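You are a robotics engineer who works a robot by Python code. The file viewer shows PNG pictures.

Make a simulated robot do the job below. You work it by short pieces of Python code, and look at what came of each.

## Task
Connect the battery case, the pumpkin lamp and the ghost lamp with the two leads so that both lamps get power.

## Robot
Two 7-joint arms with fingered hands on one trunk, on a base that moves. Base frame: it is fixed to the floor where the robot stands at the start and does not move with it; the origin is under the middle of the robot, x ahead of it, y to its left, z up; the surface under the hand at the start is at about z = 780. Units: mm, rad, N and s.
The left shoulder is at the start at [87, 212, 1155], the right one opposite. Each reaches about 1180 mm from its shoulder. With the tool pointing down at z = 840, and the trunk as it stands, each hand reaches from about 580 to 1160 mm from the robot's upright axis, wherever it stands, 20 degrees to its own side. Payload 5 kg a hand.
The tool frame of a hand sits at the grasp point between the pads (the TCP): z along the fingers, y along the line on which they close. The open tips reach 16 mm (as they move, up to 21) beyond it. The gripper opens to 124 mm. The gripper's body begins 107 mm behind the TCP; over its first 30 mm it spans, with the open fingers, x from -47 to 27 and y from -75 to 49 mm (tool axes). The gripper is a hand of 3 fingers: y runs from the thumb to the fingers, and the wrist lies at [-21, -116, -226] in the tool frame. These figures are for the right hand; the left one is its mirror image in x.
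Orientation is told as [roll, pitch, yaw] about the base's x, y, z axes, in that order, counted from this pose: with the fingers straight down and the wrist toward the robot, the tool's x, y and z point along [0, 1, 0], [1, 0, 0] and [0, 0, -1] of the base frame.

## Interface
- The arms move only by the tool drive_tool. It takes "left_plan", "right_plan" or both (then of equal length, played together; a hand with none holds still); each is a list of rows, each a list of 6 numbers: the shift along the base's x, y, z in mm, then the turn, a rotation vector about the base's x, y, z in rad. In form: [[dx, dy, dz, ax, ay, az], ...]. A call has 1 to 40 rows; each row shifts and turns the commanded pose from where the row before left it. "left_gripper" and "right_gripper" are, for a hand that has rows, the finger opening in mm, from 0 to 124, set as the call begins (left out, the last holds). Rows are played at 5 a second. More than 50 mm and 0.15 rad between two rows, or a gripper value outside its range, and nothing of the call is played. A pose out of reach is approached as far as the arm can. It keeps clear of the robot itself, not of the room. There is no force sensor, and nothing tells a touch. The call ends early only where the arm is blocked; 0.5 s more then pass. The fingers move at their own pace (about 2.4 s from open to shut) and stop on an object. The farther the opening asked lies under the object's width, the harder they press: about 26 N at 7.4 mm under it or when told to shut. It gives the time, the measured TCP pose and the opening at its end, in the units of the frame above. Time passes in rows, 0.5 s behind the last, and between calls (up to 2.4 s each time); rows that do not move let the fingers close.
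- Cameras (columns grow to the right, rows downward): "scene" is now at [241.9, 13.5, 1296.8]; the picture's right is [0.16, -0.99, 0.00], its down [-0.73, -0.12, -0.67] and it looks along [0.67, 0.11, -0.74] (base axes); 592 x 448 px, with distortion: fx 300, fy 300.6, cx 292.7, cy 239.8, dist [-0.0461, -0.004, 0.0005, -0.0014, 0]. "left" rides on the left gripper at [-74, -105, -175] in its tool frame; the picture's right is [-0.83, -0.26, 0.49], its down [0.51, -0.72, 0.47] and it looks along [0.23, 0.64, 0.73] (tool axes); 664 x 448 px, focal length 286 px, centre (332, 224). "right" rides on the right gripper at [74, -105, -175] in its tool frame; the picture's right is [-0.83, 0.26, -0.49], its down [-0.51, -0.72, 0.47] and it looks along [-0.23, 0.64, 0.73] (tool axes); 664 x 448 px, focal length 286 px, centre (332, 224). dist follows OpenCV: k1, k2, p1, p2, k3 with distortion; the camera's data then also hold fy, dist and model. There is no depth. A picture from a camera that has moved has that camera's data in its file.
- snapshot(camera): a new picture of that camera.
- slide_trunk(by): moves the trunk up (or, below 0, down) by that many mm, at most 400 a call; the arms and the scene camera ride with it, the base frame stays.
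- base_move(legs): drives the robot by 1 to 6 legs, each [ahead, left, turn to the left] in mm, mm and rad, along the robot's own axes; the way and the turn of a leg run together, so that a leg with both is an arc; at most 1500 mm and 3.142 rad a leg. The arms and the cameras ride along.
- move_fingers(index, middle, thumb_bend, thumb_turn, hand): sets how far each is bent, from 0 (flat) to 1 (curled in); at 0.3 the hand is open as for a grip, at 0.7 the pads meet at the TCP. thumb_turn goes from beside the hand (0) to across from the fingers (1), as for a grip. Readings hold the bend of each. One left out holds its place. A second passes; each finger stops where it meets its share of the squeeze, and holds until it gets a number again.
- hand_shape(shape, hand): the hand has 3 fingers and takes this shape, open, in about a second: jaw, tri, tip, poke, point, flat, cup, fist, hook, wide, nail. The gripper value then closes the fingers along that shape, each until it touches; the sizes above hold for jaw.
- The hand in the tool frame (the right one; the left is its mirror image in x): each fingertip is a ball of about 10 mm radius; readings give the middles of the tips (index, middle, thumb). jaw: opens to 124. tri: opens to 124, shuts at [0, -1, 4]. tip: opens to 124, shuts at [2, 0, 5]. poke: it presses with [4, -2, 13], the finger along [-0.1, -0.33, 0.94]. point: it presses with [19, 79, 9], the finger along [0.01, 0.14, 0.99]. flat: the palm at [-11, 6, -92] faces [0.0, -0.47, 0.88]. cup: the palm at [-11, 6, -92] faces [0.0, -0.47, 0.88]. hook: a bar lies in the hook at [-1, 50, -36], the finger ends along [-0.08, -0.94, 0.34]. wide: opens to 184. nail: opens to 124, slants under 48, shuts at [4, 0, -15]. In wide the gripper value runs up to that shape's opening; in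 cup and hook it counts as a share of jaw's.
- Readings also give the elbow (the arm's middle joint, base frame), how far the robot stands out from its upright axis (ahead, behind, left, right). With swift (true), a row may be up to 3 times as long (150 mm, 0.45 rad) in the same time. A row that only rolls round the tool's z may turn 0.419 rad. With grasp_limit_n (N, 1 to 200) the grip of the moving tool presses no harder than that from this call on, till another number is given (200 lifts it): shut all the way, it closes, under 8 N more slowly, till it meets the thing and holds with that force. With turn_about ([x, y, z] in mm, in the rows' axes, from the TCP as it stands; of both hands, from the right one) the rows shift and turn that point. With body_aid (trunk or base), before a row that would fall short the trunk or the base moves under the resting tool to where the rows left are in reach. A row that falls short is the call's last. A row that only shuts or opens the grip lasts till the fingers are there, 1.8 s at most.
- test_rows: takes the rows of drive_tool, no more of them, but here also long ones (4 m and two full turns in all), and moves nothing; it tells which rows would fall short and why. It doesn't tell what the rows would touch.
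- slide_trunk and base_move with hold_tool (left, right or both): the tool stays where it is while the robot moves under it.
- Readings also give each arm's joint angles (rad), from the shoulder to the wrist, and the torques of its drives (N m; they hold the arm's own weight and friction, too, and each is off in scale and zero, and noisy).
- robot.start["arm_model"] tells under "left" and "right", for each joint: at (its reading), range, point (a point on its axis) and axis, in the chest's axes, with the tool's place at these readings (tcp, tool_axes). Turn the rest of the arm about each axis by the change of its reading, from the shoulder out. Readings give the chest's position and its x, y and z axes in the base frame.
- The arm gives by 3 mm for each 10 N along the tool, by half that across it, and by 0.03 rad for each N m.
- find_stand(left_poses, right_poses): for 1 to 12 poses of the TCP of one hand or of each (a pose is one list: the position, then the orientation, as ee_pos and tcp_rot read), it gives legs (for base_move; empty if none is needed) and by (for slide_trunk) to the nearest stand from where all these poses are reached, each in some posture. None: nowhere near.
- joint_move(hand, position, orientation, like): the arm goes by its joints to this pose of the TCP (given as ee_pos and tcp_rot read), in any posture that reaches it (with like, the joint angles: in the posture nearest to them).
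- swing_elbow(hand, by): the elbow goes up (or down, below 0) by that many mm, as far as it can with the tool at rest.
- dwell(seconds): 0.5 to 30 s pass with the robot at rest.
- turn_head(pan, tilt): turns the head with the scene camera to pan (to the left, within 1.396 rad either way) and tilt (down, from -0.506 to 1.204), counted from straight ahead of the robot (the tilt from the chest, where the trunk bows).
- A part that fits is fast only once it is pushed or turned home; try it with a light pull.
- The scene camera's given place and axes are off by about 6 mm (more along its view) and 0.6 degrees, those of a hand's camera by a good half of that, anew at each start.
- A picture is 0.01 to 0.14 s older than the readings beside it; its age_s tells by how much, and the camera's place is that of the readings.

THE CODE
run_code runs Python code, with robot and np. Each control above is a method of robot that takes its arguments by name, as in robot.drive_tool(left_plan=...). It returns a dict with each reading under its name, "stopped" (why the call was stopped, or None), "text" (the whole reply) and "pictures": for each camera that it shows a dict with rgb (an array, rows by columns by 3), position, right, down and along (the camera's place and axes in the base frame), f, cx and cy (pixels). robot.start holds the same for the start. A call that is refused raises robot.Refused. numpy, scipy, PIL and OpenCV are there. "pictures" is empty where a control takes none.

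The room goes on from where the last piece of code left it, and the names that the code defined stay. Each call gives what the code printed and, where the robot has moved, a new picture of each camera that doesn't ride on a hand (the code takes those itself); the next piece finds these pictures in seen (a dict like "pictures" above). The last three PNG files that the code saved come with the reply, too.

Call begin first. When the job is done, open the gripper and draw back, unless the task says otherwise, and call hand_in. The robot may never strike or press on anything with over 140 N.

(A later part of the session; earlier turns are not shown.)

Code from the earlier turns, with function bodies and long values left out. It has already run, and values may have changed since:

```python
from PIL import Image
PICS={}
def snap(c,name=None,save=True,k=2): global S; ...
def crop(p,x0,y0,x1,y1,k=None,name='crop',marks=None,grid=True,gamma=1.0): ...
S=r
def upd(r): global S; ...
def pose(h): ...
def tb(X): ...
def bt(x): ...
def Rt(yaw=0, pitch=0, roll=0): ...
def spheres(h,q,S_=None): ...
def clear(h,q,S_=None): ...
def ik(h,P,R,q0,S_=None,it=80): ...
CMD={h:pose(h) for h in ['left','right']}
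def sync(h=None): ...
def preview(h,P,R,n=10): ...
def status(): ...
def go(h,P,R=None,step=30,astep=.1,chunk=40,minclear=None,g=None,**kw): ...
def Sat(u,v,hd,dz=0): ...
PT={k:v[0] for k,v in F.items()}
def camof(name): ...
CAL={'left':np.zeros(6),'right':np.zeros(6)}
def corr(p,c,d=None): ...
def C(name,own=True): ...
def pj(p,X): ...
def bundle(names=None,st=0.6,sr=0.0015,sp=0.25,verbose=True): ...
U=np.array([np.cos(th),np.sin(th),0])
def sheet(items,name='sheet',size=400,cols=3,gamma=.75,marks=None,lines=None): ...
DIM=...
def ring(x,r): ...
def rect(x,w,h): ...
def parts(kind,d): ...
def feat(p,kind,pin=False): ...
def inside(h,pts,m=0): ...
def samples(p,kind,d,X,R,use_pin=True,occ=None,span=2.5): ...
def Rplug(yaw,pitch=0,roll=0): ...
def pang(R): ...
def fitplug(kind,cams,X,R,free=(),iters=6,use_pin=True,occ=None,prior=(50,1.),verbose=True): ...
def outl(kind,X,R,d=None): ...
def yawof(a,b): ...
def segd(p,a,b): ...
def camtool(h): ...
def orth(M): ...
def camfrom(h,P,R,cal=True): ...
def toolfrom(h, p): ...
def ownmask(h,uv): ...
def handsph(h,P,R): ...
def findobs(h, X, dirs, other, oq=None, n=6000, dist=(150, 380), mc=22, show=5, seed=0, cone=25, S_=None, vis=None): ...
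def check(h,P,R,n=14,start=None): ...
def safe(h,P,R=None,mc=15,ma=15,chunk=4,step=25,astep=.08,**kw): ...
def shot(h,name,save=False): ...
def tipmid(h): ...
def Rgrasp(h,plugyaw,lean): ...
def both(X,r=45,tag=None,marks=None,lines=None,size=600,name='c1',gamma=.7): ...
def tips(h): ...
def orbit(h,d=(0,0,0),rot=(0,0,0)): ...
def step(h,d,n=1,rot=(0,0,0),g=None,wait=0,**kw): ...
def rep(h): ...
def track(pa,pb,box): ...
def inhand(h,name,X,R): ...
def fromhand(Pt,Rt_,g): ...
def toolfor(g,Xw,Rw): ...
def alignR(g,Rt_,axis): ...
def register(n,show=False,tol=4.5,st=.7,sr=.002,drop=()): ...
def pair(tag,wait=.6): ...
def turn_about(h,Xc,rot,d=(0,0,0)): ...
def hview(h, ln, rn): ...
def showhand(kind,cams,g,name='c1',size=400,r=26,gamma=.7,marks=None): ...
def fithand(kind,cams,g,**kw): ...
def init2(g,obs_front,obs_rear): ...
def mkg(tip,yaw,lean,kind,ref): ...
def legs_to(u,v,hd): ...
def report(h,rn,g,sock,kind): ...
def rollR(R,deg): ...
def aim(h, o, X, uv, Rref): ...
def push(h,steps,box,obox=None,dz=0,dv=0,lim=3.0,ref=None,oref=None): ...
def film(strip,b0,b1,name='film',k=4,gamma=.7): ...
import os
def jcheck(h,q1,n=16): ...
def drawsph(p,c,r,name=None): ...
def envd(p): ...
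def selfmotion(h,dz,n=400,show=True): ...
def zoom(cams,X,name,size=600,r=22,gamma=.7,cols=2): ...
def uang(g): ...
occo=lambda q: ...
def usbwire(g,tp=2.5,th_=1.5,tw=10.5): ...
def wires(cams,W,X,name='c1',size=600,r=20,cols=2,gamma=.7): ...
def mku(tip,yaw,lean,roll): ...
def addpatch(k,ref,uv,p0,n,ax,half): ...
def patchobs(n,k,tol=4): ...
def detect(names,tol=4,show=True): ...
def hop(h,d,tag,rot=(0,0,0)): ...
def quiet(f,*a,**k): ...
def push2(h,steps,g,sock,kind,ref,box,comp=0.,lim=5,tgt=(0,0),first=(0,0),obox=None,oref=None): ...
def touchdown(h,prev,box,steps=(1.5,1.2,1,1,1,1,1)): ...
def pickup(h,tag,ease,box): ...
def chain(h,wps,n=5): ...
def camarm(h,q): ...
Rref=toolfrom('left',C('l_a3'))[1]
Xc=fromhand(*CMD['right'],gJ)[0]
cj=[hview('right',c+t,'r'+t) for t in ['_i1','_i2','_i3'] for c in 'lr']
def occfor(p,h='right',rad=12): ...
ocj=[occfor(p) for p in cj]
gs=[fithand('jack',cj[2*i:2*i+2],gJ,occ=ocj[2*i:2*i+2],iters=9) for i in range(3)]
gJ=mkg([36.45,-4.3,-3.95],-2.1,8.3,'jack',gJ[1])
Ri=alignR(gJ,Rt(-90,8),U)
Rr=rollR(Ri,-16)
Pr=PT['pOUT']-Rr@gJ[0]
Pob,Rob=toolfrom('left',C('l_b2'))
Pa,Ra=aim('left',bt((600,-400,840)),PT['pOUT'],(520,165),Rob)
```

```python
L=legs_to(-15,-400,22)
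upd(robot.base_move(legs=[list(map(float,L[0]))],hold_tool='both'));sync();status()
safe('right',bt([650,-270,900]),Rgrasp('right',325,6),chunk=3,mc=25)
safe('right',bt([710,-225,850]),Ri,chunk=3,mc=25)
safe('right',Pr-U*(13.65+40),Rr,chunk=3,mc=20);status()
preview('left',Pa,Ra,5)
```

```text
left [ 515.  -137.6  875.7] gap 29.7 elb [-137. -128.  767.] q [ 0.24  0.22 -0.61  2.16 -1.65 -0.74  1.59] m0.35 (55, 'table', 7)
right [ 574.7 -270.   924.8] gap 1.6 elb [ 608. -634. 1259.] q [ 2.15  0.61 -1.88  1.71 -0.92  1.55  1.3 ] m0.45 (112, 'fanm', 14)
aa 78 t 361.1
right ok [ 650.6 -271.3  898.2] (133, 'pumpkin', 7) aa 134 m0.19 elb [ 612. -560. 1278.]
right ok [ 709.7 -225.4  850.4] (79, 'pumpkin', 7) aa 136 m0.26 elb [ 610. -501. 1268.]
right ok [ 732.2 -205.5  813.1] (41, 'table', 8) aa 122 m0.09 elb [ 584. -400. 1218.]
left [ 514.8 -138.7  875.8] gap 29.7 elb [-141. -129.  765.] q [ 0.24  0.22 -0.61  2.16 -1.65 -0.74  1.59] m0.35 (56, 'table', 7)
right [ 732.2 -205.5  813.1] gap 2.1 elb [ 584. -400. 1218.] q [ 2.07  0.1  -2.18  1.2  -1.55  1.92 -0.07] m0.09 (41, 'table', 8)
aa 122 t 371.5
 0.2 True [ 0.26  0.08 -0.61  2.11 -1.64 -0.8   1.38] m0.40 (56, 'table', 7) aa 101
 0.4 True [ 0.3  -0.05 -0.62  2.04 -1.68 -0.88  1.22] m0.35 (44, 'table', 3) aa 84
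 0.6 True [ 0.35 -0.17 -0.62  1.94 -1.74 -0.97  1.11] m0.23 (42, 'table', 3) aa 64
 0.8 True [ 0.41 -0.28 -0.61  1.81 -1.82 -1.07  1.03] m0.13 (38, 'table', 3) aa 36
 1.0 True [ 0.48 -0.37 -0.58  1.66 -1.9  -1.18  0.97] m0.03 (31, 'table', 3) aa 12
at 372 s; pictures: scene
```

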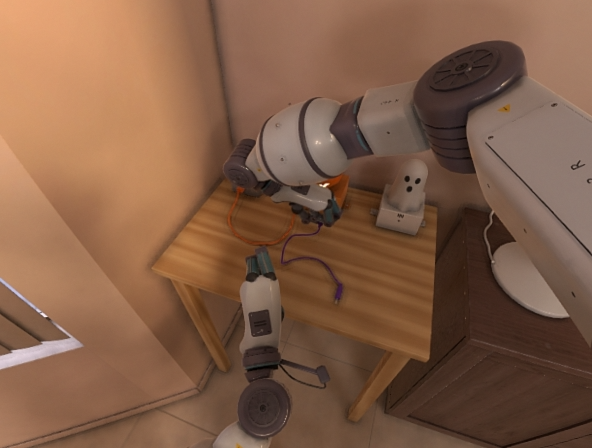

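```python
safe('right',Pr-U*(13.65+20),Rr,mc=15)
safe('left',Pa,Ra,chunk=2,mc=20,ma=15)
ln,rn=pair('_j1');rep('right')
X,R,tip=report('right',rn,gJ,'pOUT','jack')
sheet([(ln,tip-8*U,30),(rn,tip-5*U,35)],'c1',size=600,lines=outl('jack',X,R),marks=np.array([PT['pOUT']]))
Image.fromarray(PICS[rn]['rgb']).resize((1328,896)).save('full.png')
Image.fromarray(PICS[ln]['rgb']).resize((1328,896)).save('full2.png')
```

```text
right ok [ 752.  -206.2  810.4] (31, 'pumpkin', 0) aa 132 m0.10 elb [ 583. -397. 1211.]
left ok [ 628.7 -187.1  868.4] (27, 'table', 19) aa 31 m0.32 elb [ 138. -177.  778.]
l_j1 {'pOUT': 0.04, 'fB': 0.06, 'fPO': 0.03} [ 0.4  0.3 -0.3] [-0.4  0.2  0.8]
r_j1 {'gL': 0.03} [ 0.3 -0.4 -0.2] [1.2 0.6 0.4]
cmd [ 752.1 -206.5  812. ] err [-0.1  0.3 -1.5] [ 6. -1.  6.] gap 2.0 [  7.5  10.2 -14.4   4.  -15.5 -15.8] tq [48.9 -1.8 12.8 -1.6 -0.7  1.4  0. ]
tip-sock [-19.95   0.88  -0.67] ang [  0.24   0.05 -16.22] tool-cmd [ 0.08  0.76 -0.72]
at 378 s; pictures: scene, c1.png, full.png, full2.png
```

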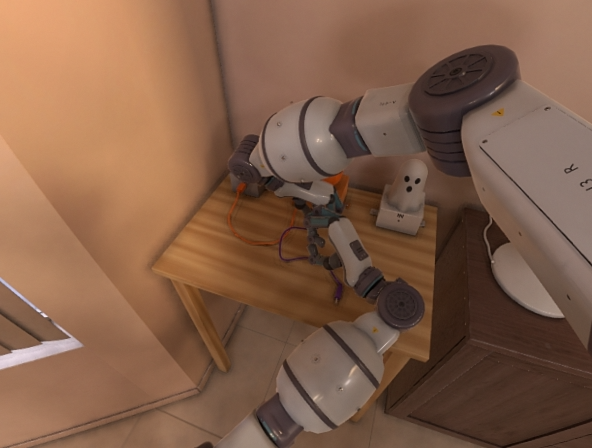

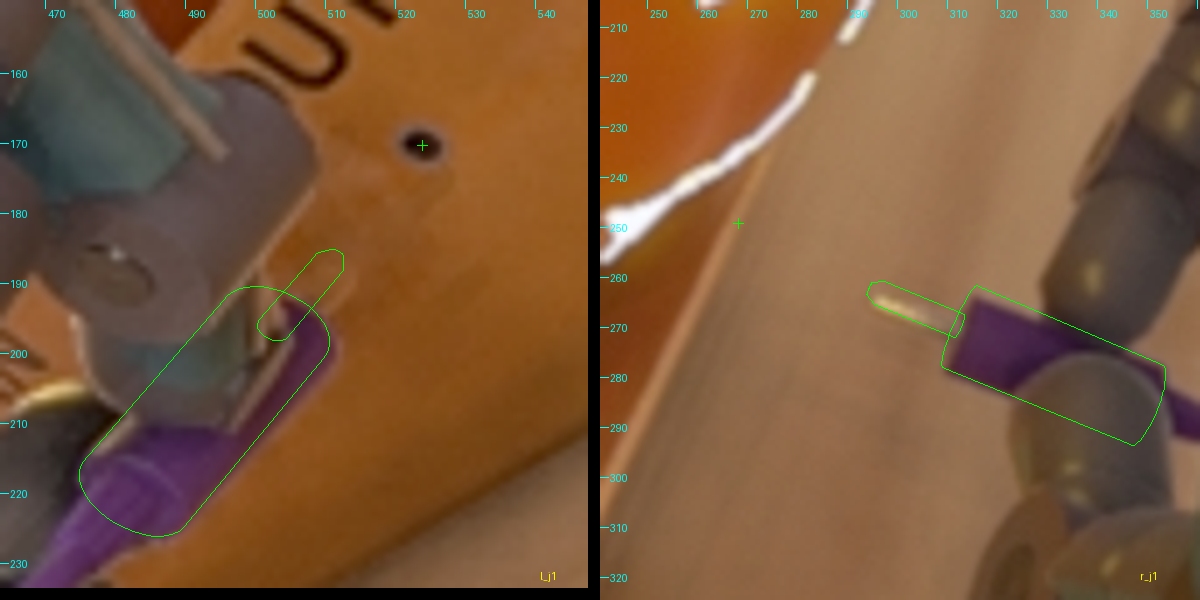

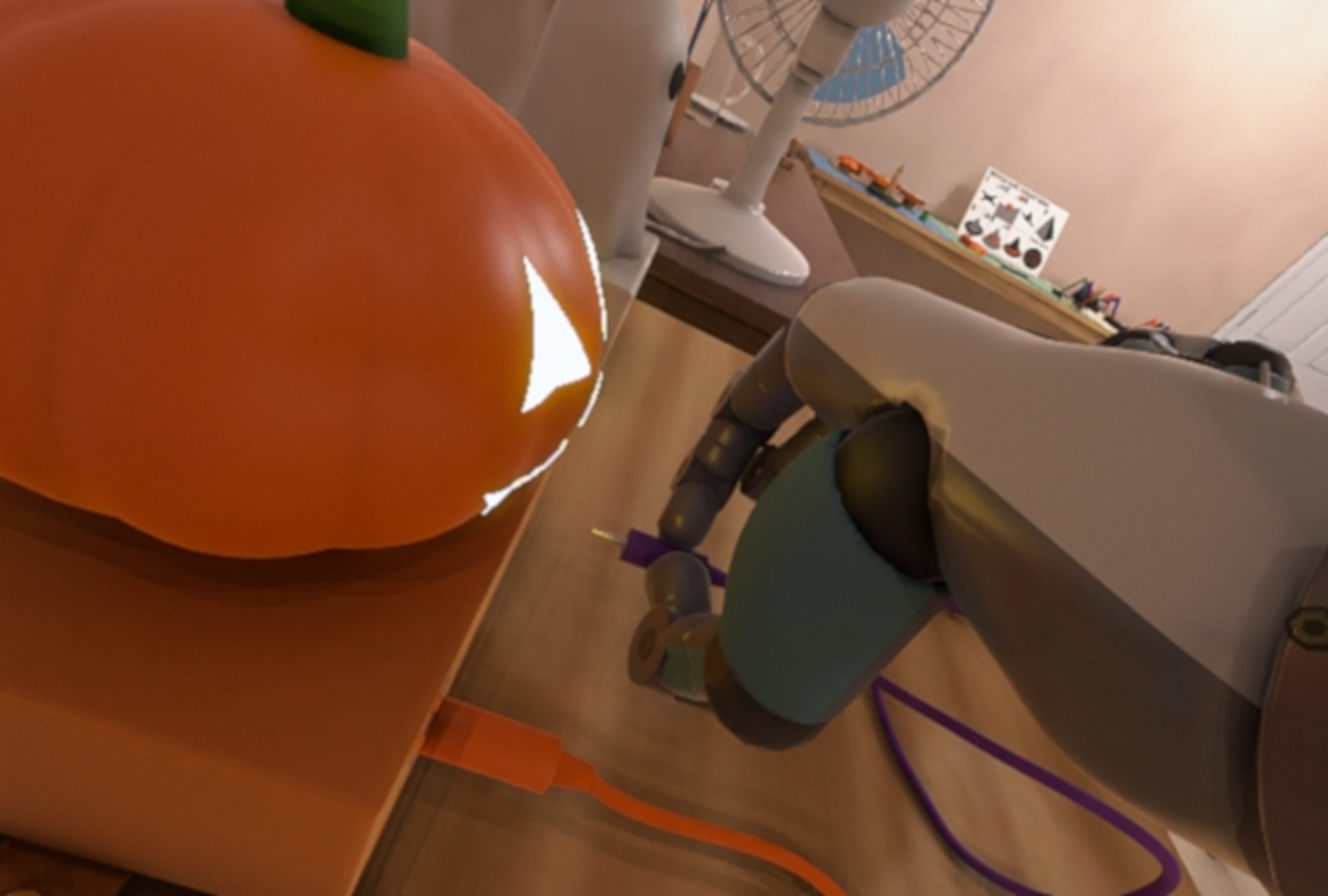

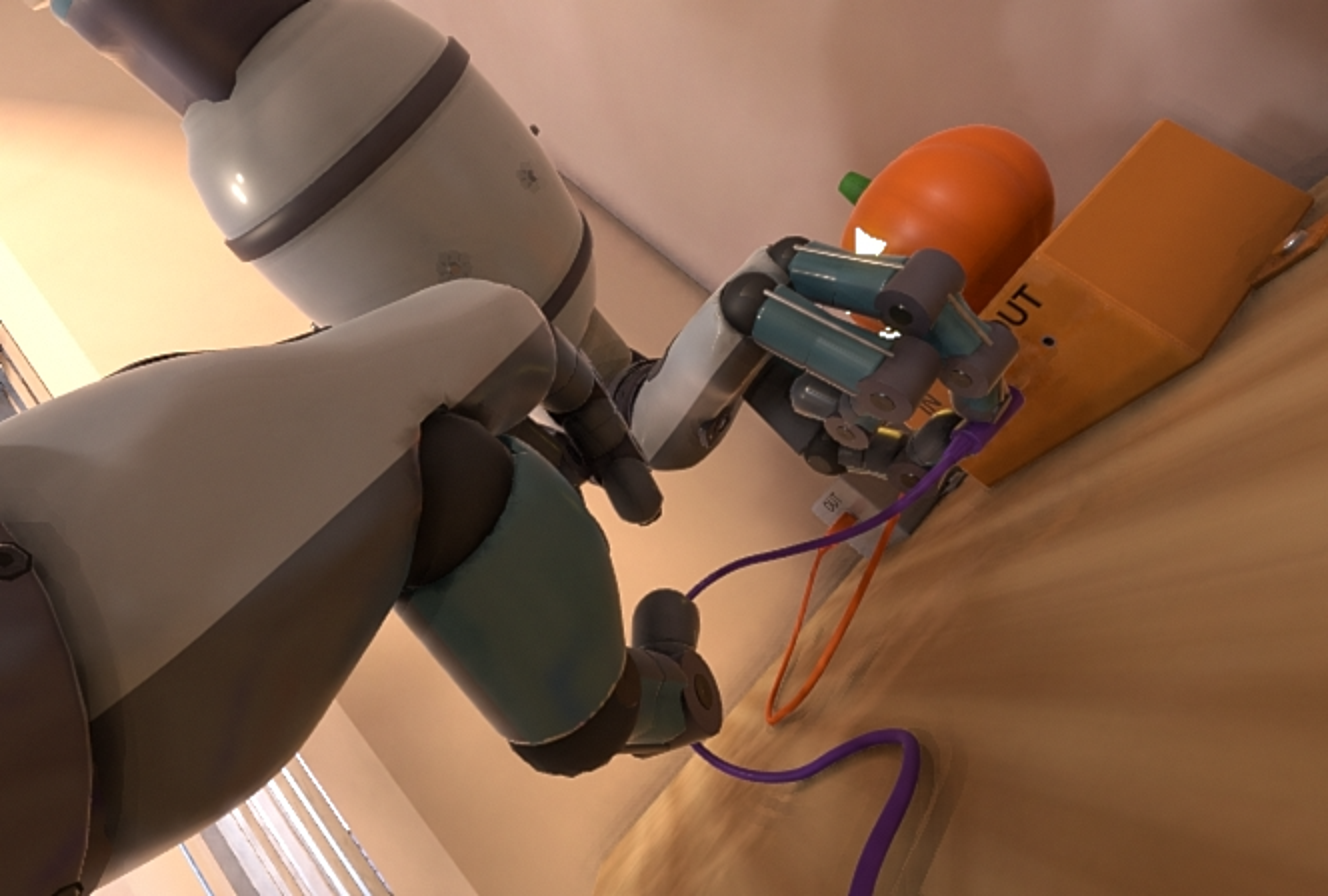

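```python
def refit(h,ln,rn,g,kind,sock,show=True):
    on,wn=(ln,rn) if h=='right' else (rn,ln)
    cs_=[hview(h,on,wn),hview(h,wn,wn)]
    gn=fithand(kind,cs_,g,occ=[occfor(c,h) for c in cs_],use_pin=False,iters=8,prior=(1.,.012))
    X,R,tip=report(h,wn,gn,sock,kind)
    if show: sheet([(on,tip-14*U,22),(wn,tip-12*U,26)],'c1',size=600,lines=outl(kind,X,R),marks=np.array([PT[sock]]))
    return gn,tb(tip-PT[sock])
g1,e=refit('right',ln,rn,gJ,'jack','pOUT',False)
step('right',(-4-e[0],-e[1]*.8,-e[2]*.8),3)
ln,rn=pair('_j2');rep('right')
g2,e=refit('right',ln,rn,g1,'jack','pOUT')
sheet([(ln,PT['pOUT']-14*U,22),(rn,PT['pOUT']-12*U,26)],'c2',size=600)
```

```text
jack front [21.59 -3.82 -4.59] tip [34.97 -4.29 -1.92] yaw -2.0 lean 11.3 [57, 65]
tip-sock [-21.11   0.3   -2.82] ang [ -0.67  -2.8  -16.24] tool-cmd [ 0.08  0.76 -0.72]
l_j2 {'pOUT': 0.06, 'fB': 0.05} [ 0.4  0.3 -0.3] [-0.2  0.4  0.8]
r_j2 {'gL': 0.03} [ 0.2 -0.4 -0.2] [1.2 0.5 0.2]
cmd [ 769.2 -206.8  814.2] err [ 0.2  0.6 -0.4] [5. 1. 3.] gap 2.0 [  7.5  10.2 -14.4   4.  -15.5 -15.8] tq [50.4 -1.6 12.6 -0.4 -0.8  1.6  0. ]
jack front [21.3  -3.97 -4.75] tip [34.69 -4.44 -2.12] yaw -2.0 lean 11.1 [51, 56]
tip-sock [-4.2  -0.6   0.45] ang [ -0.71  -2.62 -16.28] tool-cmd [ 0.18 -0.05  0.19]
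at 380 s; pictures: scene, c1.png, c2.png
```

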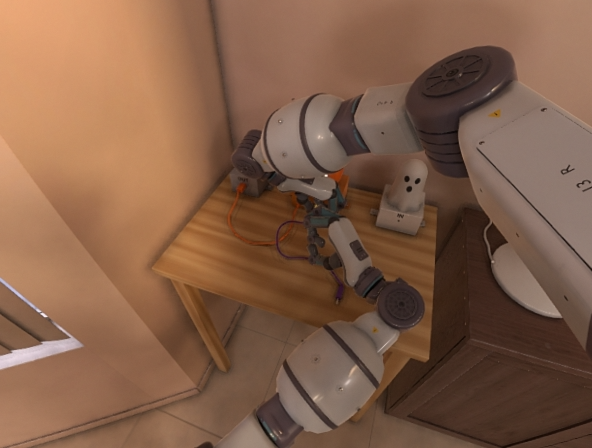

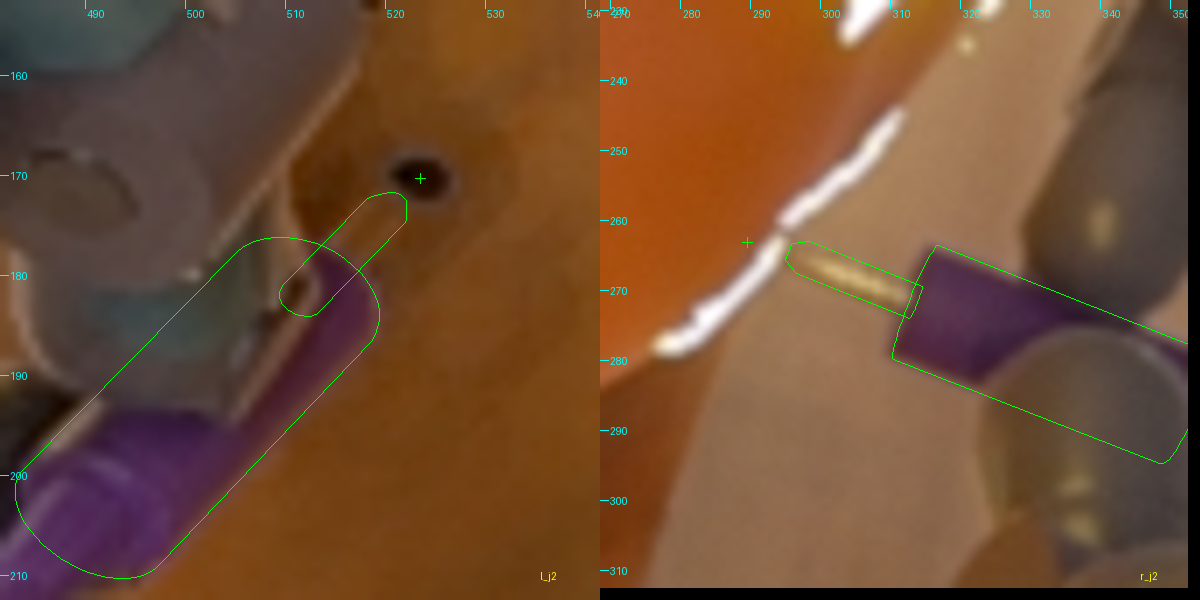

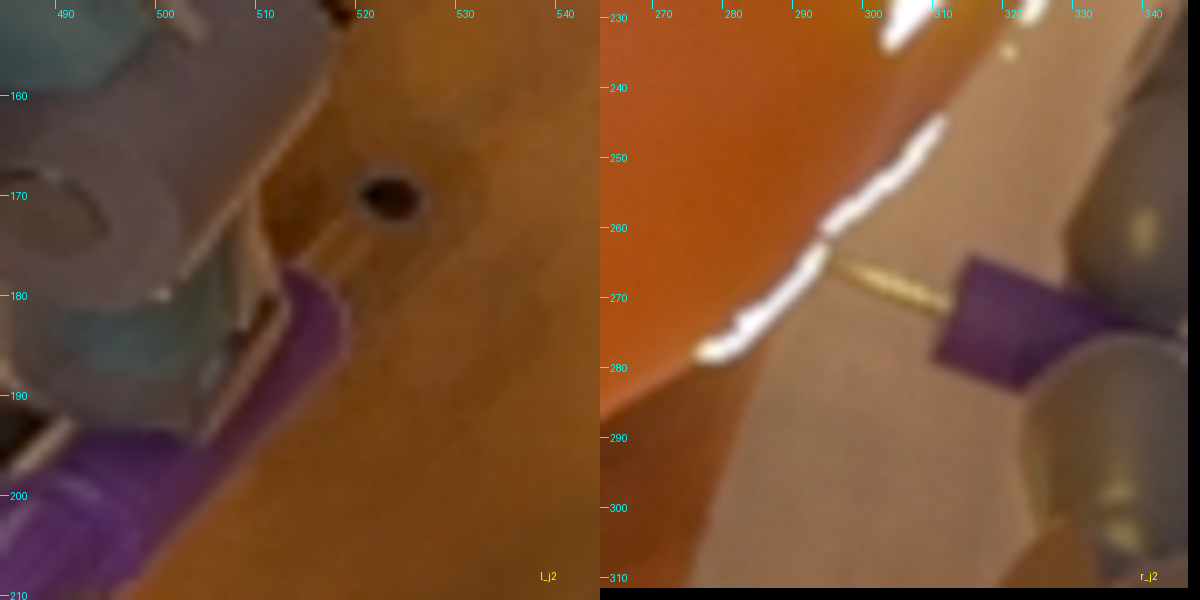

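```python
def level(h,g,kind,wn,d=(0,0,0),frac=1.):
    Pt,Rt_=toolfrom(h,C(wn));X,R=fromhand(Pt,Rt_,g);w=np.cross(R[:,0],U)*frac
    Pc,Rc=CMD[h];tipc=fromhand(Pc,Rc,g)[0]+(Rc@g[1])[:,0]*DIM[kind]['Lp']
    Pn,Rn=turn_about(h,tipc,tb(w),d);return go(h,Pn,Rn,step=3,astep=.03)
level('right',g2,'jack',rn,(1.5,.3,-.3),.9)
ln,rn=pair('_j3');rep('right');status()
g3,e=refit('right',ln,rn,g2,'jack','pOUT')
crop(PICS[ln],500,155,540,195,name='c2',gamma=.7,k=18)
Image.fromarray(PICS[rn]['rgb']).resize((1328,896)).save('full.png')
```

```text
l_j3 {'pOUT': 0.05, 'fB': 0.05} [ 0.4  0.3 -0.4] [-0.6  0.5  0.7]
r_j3 {'gIN': 0.49, 'gL': 0.29} [-0.2  0.4 -0.9] [-1.3  1.  -2.2]
cmd [ 771.  -206.8  812.5] err [-0.2  0.5  0.5] [ 1. -2.  2.] gap 2.0 [  7.5  10.2 -14.4   4.  -15.5 -15.8] tq [48.5 -1.5 11.1 -1.2 -0.7  1.6 -0.1]
left [ 629.2 -187.1  868. ] gap 29.7 elb [ 138. -177.  778.] q [ 0.76 -0.08 -0.92  1.66 -1.53 -1.6   0.92] m0.32 (26, 'table', 19)
right [ 770.8 -206.3  813. ] gap 2.0 elb [ 578. -394. 1211.] q [ 2.06  0.08 -2.2   1.1  -1.6   1.9  -0.13] m0.11 (19, 'pumpkin', 0)
aa 42 t 381.5
jack front [21.34 -3.52 -4.13] tip [34.72 -3.99 -1.48] yaw -2.0 lean 11.2 [50, 58]
tip-sock [-3.82  0.75 -0.38] ang [ -0.18  -0.36 -16.33] tool-cmd [-1.09  1.66  0.16]
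at 382 s; pictures: scene, c1.png, c2.png, full.png
```

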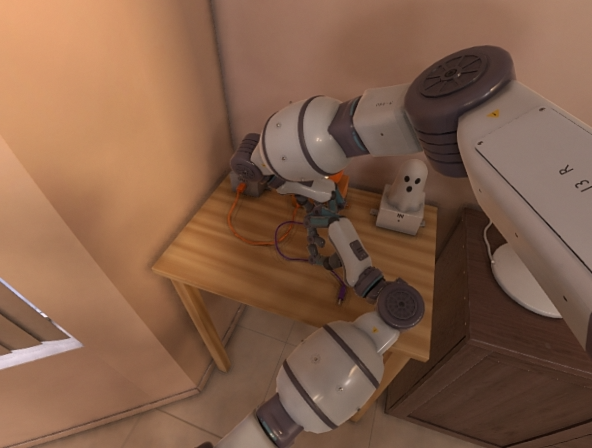

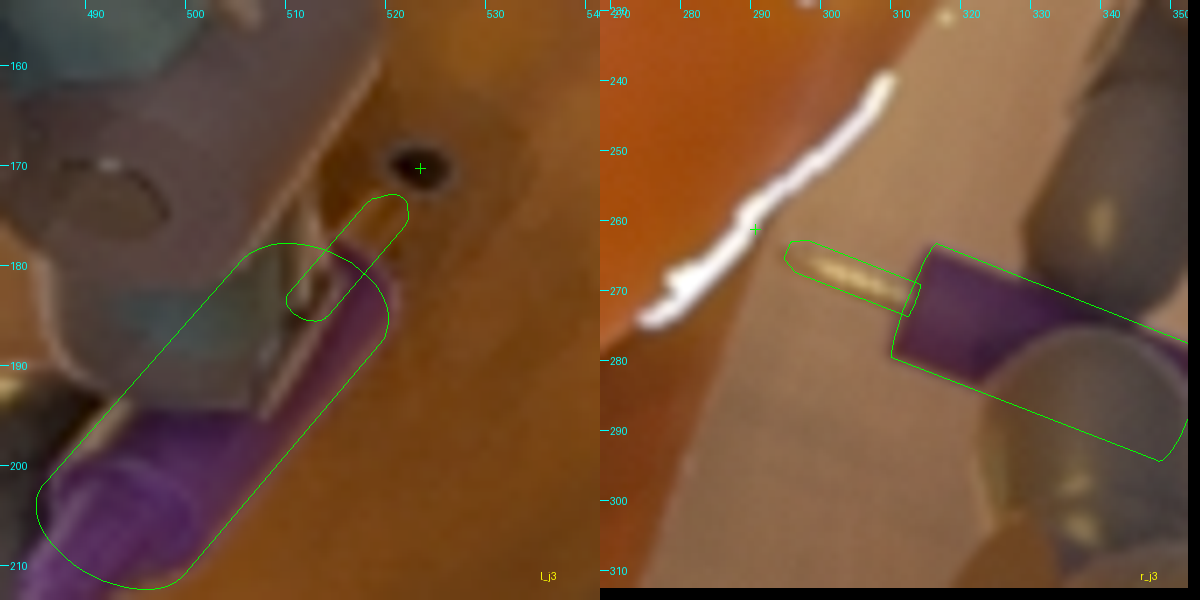

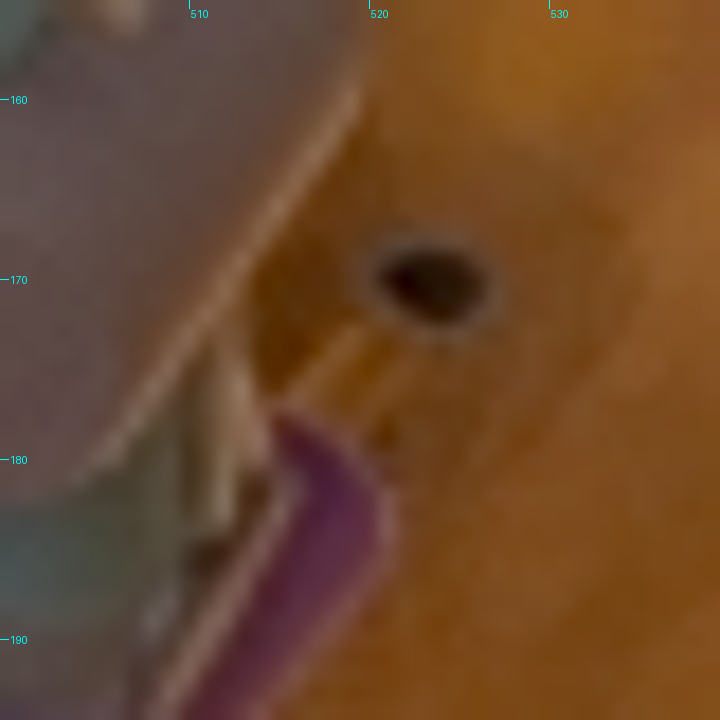

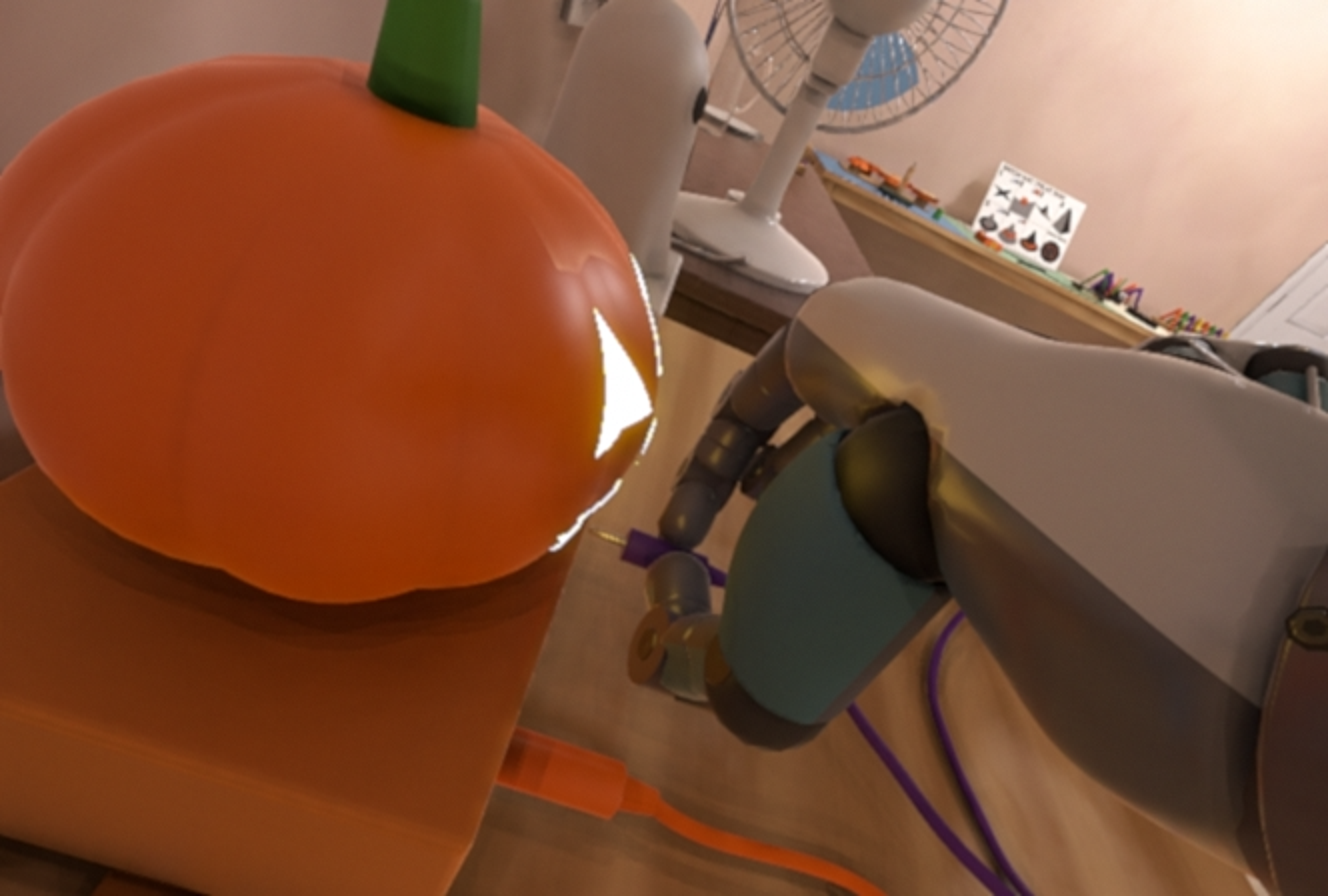

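```python
ref,oref=PICS['r_j3'],PICS['l_j3']
st=push('right',[1.5,1.5,1.5,1.5,1.5],(314,260,345,290),(484,194,508,214),dz=.15,lim=3.5,ref=ref,oref=oref)
film(st,(285,245,345,295),(490,155,540,205),k=4)
```

```text
u772.5 err [ 0.4  1.1 -0.4] plug in own [ 0.05 -0.04  1.  ] obs [ 1.88 -1.78  0.97] tq [-0.9  1.5  0. ]
u774.0 err [-0.5  2.1 -0.7] plug in own [ 0.04 -0.04  1.  ] obs [ 2.35 -2.36  0.97] tq [-0.8  1.7  0. ]
u775.5 err [-0.1  1.  -1.1] plug in own [ 0.15 -0.25  0.99] obs [ 3.8  -3.52  0.96] tq [-0.9  1.4 -0.1]
u777.0 err [-0.7  0.9 -0.8] plug in own [ 0.21 -0.27  0.99] obs [ 4.28 -4.04  0.96] tq [-1.   1.3 -0. ]
u778.5 err [-2.   1.1 -0.1] plug in own [ 0.17 -0.3   0.99] obs [ 4.87 -5.29  0.96] tq [-1.5  1.1 -0. ]
at 386 s; pictures: scene, film.png
```

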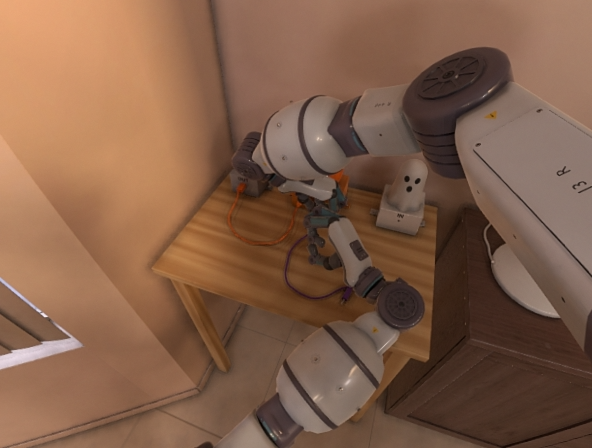

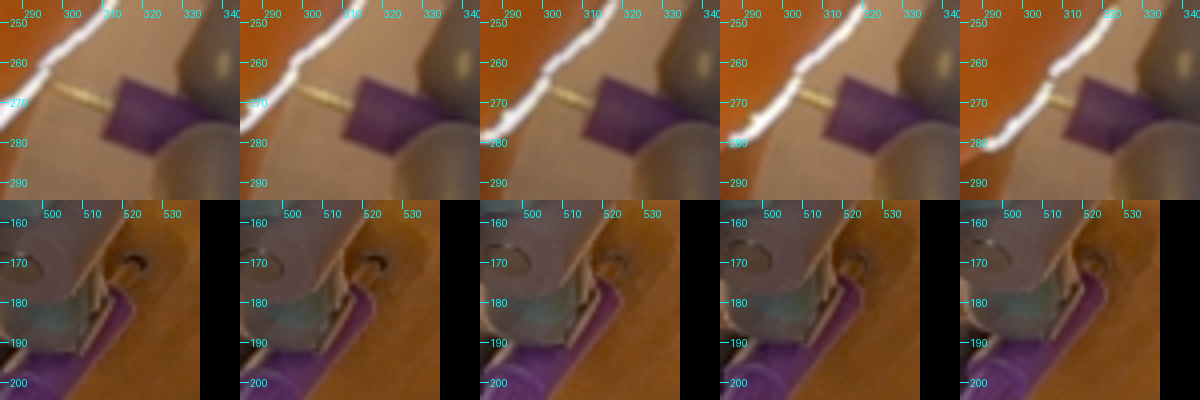

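```python
def push3(h,steps,ref,box,oref,obox,tgt,comp=.5,lim=7,first=(0,0),stopu=None):
    o='left' if h=='right' else 'right';strip=[];c=np.array(first,float)
    for s in steps:
        step(h,(s,c[0],c[1]),1,wait=1);p=snap(h,None,False);po=snap(o,None,False)
        P=tb((pose(h)[0]+toolfrom(h,corr(p,CAL[h]))[0])/2);lag=P-tb(CMD[h][0])
        t=track(oref,po,obox)
        print('cmd',tb(CMD[h][0]).round(1),'tool',P.round(1),'lag',lag.round(1),'own',track(ref,p,box),'obs',t,'tq',np.round(S[h+'_joint torques'][4:],1))
        strip.append((p,po));c=np.clip(-comp*(P[1:]-np.array(tgt)),-.7,.7)
        if lag[0]<-lim or (stopu and P[0]>stopu): print('limit');break
    return strip
oref=st[-1][1]
st=push3('right',[1.5]*7,ref,(320,262,345,290),oref,(489,189,513,209),(-205.8,812.3),first=(-.2,-.2),lim=6.5)
film(st,(295,245,355,295),(490,155,540,205),k=3)
```

```text
cmd [ 780.  -207.   812.5] tool [ 778.5 -206.5  813. ] lag [-1.5  0.6  0.5] own [ 0.99 -0.03  0.99] obs [ 1.03 -0.61  0.97] tq [-1.5  1.2  0.1]
cmd [ 781.5 -206.7  812.2] tool [ 780.3 -205.7  812.7] lag [-1.2  1.1  0.5] own [ 0.63 -0.1   0.98] obs [ 1.36 -1.42  0.96] tq [-1.4  1.7  0.1]
cmd [ 783.  -206.8  812. ] tool [ 780.6 -205.6  812.6] lag [-2.4  1.1  0.6] own [ 0.88 -0.19  0.97] obs [ 3.27 -1.57  0.93] tq [-1.6  1.4  0. ]
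cmd [ 784.5 -206.9  811.8] tool [ 781.8 -205.1  811.9] lag [-2.7  1.7  0.1] own [1.25 0.16 0.94] obs [ 3.73 -2.39  0.95] tq [-2.1  1.4  0.2]
cmd [ 786.  -207.2  812. ] tool [ 781.7 -205.1  812.5] lag [-4.3  2.1  0.5] own [ 0.75 -0.09  0.89] obs [ 4.09 -3.05  0.95] tq [-2.4  1.2  0.4]
cmd [ 787.5 -207.5  811.9] tool [ 783.9 -205.5  812.1] lag [-3.6  2.1  0.2] own [ 2.98 -0.32  0.72] obs [ 6.04 -4.28  0.93] tq [-2.6  0.8  0.2]
cmd [ 789.  -207.7  812. ] tool [ 785.9 -205.6  812.4] lag [-3.2  2.1  0.3] own [ 8.79 -1.83  0.48] obs [ 6.17 -5.8   0.93] tq [-2.6  1.   0.2]
at 392 s; pictures: scene, film.png
```

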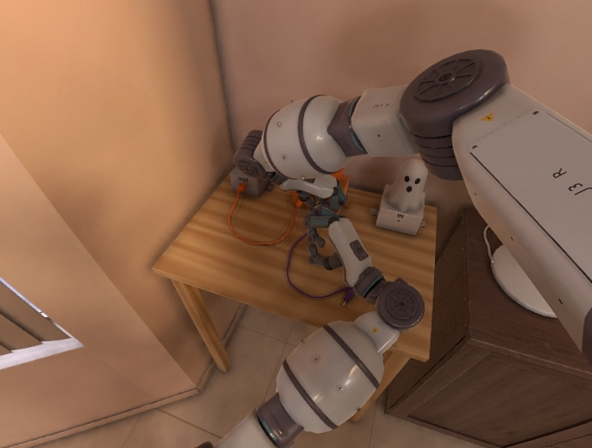

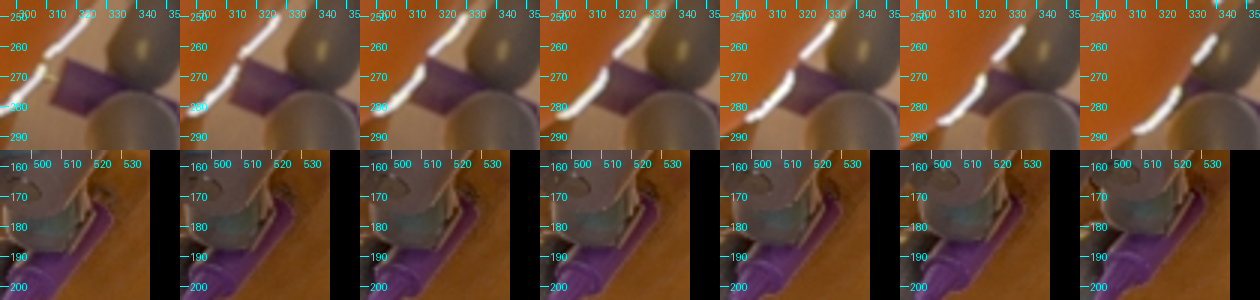

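```python
oref=st[-1][1];ref=st[-1][0]
st=push3('right',[1.3]*3,ref,(332,275,358,300),oref,(495,184,519,204),(-205.8,812.3),first=(-.2,-.1),lim=6.5)
ln,rn=pair('_j4')
Xs=PT['pOUT']
sheet([(ln,Xs-12*U,22),(ln,Xs-12*U,22)],'c1',size=600,lines=outl('jack',Xs,Rplug(0)))
im=Image.open('c1.png');sheet([(ln,Xs-12*U,22)],'c2',size=600);im.paste(Image.open('c2.png'),(600,0));im.save('c1.png');os.remove('c2.png')
Image.fromarray(PICS[rn]['rgb']).resize((1328,896)).save('full.png')
```

```text
cmd [ 790.3 -207.9  811.9] tool [ 786.9 -205.9  811.5] lag [-3.5  2.  -0.5] own [0.03 0.1  0.99] obs [ 1.16 -0.44  0.95] tq [-2.6  1.1  0. ]
cmd [ 791.6 -207.8  812.3] tool [ 788.  -205.9  811.6] lag [-3.6  2.  -0.7] own [0.18 0.09 0.99] obs [ 1.17 -1.6   0.94] tq [-2.8  1.1  0.3]
cmd [ 792.9 -207.8  812.7] tool [ 789.9 -205.7  812.7] lag [-3.   2.1  0. ] own [0.97 0.58 0.91] obs [ 1.63 -2.62  0.94] tq [-3.   1.2  0.4]
l_j4 {'fB': 0.06} [ 0.4 -0.2 -0.1] [ 0.8  1.6 -0.4]
r_j4 {'gL': 0.06} [-0.3 -0.8 -0.4] [ 2.4 -0.5 -0.5]
at 395 s; pictures: scene, c1.png, full.png
```

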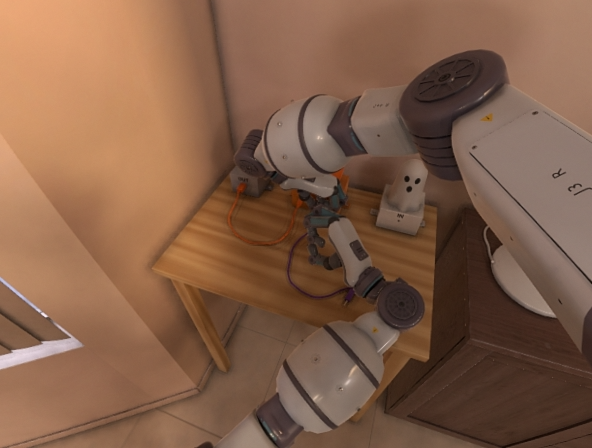

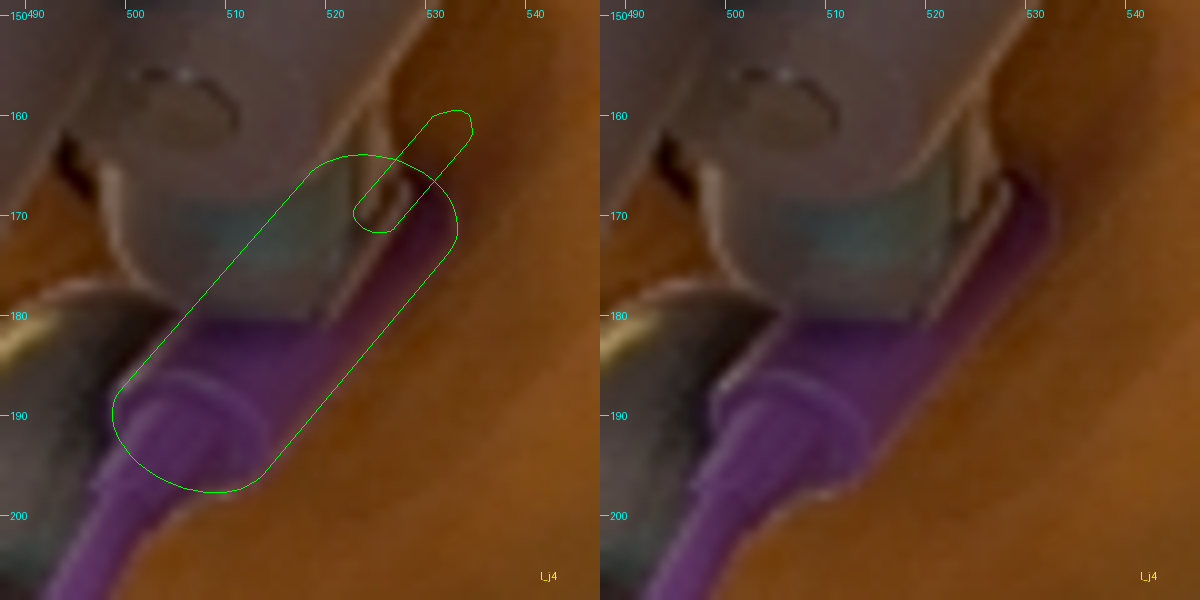

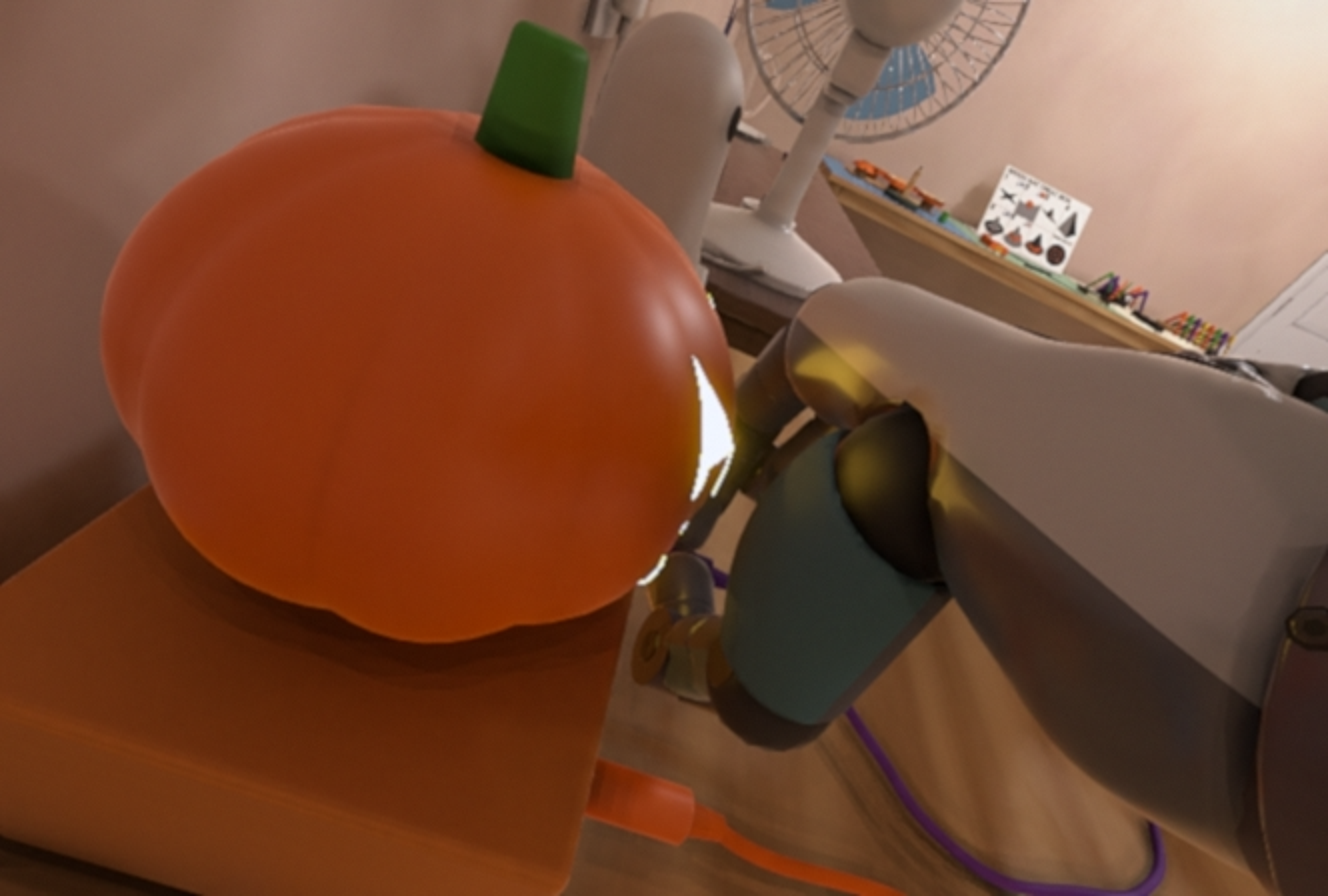

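```python
oref=PICS['l_j4'];ref=PICS['r_j4']
st=push3('right',[1.2]*2,ref,(332,275,358,300),oref,(497,183,521,203),(-205.8,812.3),lim=6.5)
q=dict(C('l_j3'));q['rgb']=st[-1][1]['rgb']
showhand('jack',[q],(Xs,Rplug(0)),size=600,r=22,marks=[Xs])
```

```text
cmd [ 794.1 -207.8  812.7] tool [ 790.2 -205.7  812.8] lag [-4.   2.1  0.1] own [0.48 0.41 0.98] obs [ 0.31 -0.1   0.97] tq [-3.5  1.2  0.4]
cmd [ 795.3 -207.8  812.4] tool [ 790.5 -205.6  812.6] lag [-4.9  2.3  0.2] own [0.93 0.4  0.98] obs [ 1.2  -0.11  0.97] tq [-4.1  0.4  0.5]
at 396 s; pictures: scene, c1.png
```

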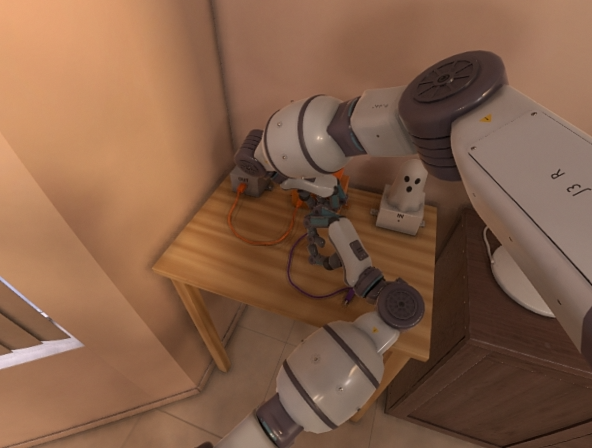

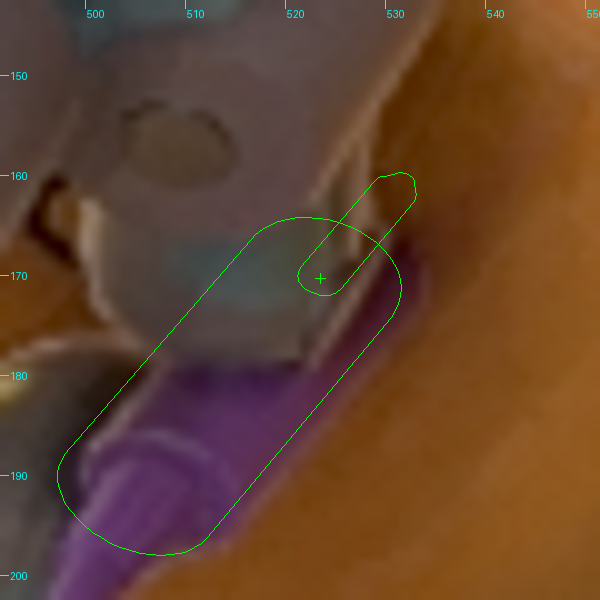

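```python
oref=st[-1][1];ref=st[-1][0]
st=push3('right',[-2.5,-2.5],ref,(332,275,358,300),oref,(498,183,522,203),(-205.6,812.3),first=(1.2,0),comp=.6,lim=7)
st+=push3('right',[-1.3,1.5],ref,(332,275,358,300),oref,(498,183,522,203),(-205.6,812.3),first=(0.2,0),comp=.3,lim=7)
step('right',(0,0,0),1,g=26,wait=5);rep('right')
st.append((snap('right',None,False),snap('left',None,False)))
film(st,(310,255,370,305),(490,155,540,205),k=4)
```

```text
cmd [ 792.8 -206.6  812.4] tool [ 790.3 -205.5  812.6] lag [-2.5  1.2  0.1] own [-0.07 -0.25  0.99] obs [-1.12  0.46  0.95] tq [-3.   0.4  0.1]
cmd [ 790.3 -206.7  812.3] tool [ 790.1 -205.5  812.6] lag [-0.3  1.2  0.3] own [-0.61 -0.27  0.99] obs [-1.89  0.44  0.93] tq [-1.8  1.   0. ]
cmd [ 789.  -206.5  812.3] tool [ 789.7 -205.2  812.2] lag [ 0.7  1.4 -0.1] own [-1.37 -1.15  0.94] obs [-2.45  1.31  0.94] tq [-1.   1.3 -0.2]
cmd [ 790.5 -206.6  812.3] tool [ 789.7 -205.2  812.2] lag [-0.8  1.4 -0.1] own [-1.39 -1.08  0.94] obs [-1.71  1.18  0.95] tq [-1.2  1.  -0. ]
cmd [ 790.5 -206.6  812.3] err [ 0.2  1.2 -0.8] [ 1. -3. -0.] gap 26.5 [  4.3  23.  -14.6   3.5 -24.5 -17.4] tq [49.8 -1.3 12.3 -1.8 -1.   1.4 -0.1]
at 401 s; pictures: scene, film.png
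```

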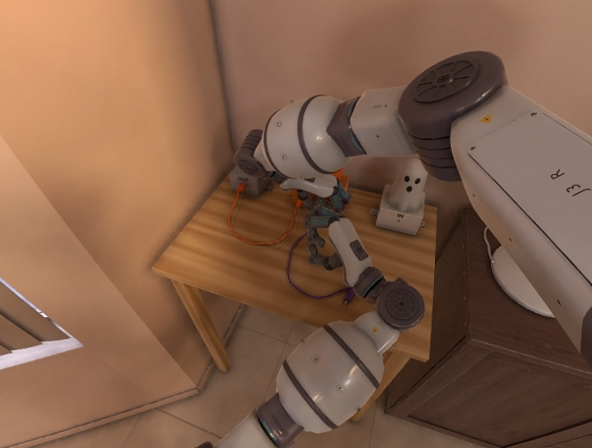

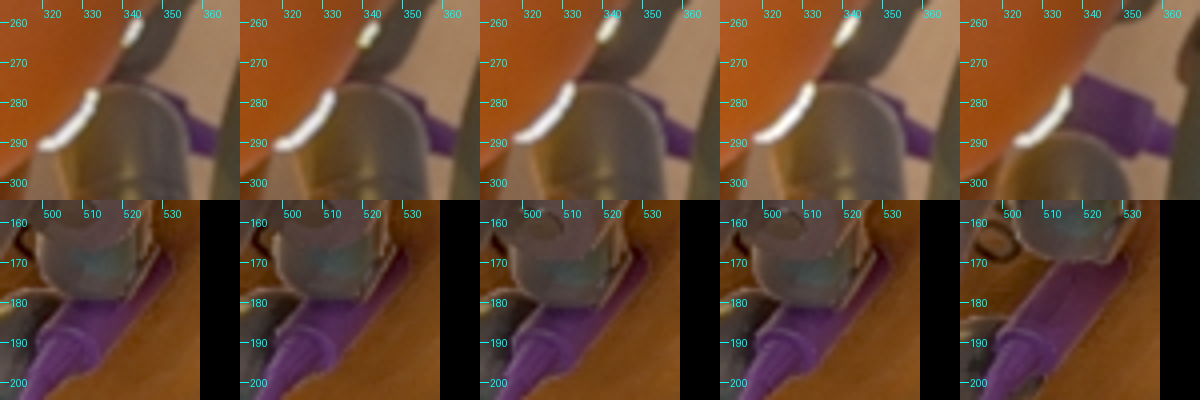

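```python
zt=tb(CMD['right'][1][:,2])
step('right',-zt*8+np.array([-8,0,0]),2)
step('right',-zt*27+np.array([-8,0,0]),3);status()
ln,rn=pair('_j5')
q=dict(C('l_j3'));q['rgb']=PICS[ln]['rgb']
X,R,_=fitplug('jack',[q,rn],Xs,Rplug(0),use_pin=False);print(tb(X-Xs))
showhand('jack',[q,C(rn)],(Xs,Rplug(0)),size=600,r=26)
Image.fromarray(PICS[ln]['rgb']).resize((1328,896)).save('full2.png')
```

```text
left [ 630.  -187.1  867. ] gap 29.7 elb [ 138. -177.  778.] q [ 0.76 -0.08 -0.92  1.66 -1.53 -1.6   0.92] m0.32 (27, 'table', 19)
right [ 767.5 -196.5  844. ] gap 26.5 elb [ 579. -389. 1234.] q [ 2.1   0.08 -2.2   1.12 -1.57  1.92 -0.13] m0.09 (26, 'pumpkin', 8)
aa 47 t 402.8
l_j5 {'fB': 0.09, 'fPO': 0.03, 'fPI': 0.1} [-0.3  0.3  0.3] [ 0.1 -1.   0.3]
r_j5 {'gL': 0.03} [-0.2 -0.3 -0.1] [ 1.  -0.5 -0.3]
jack front [ 808.19 -200.71  819.88] ang [-0.06  1.38 -0.01] {} [(88, 0.06), (69, 0.21)]
[ 0.474  0.4   -0.094]
at 403 s; pictures: scene, c1.png, full2.png
```

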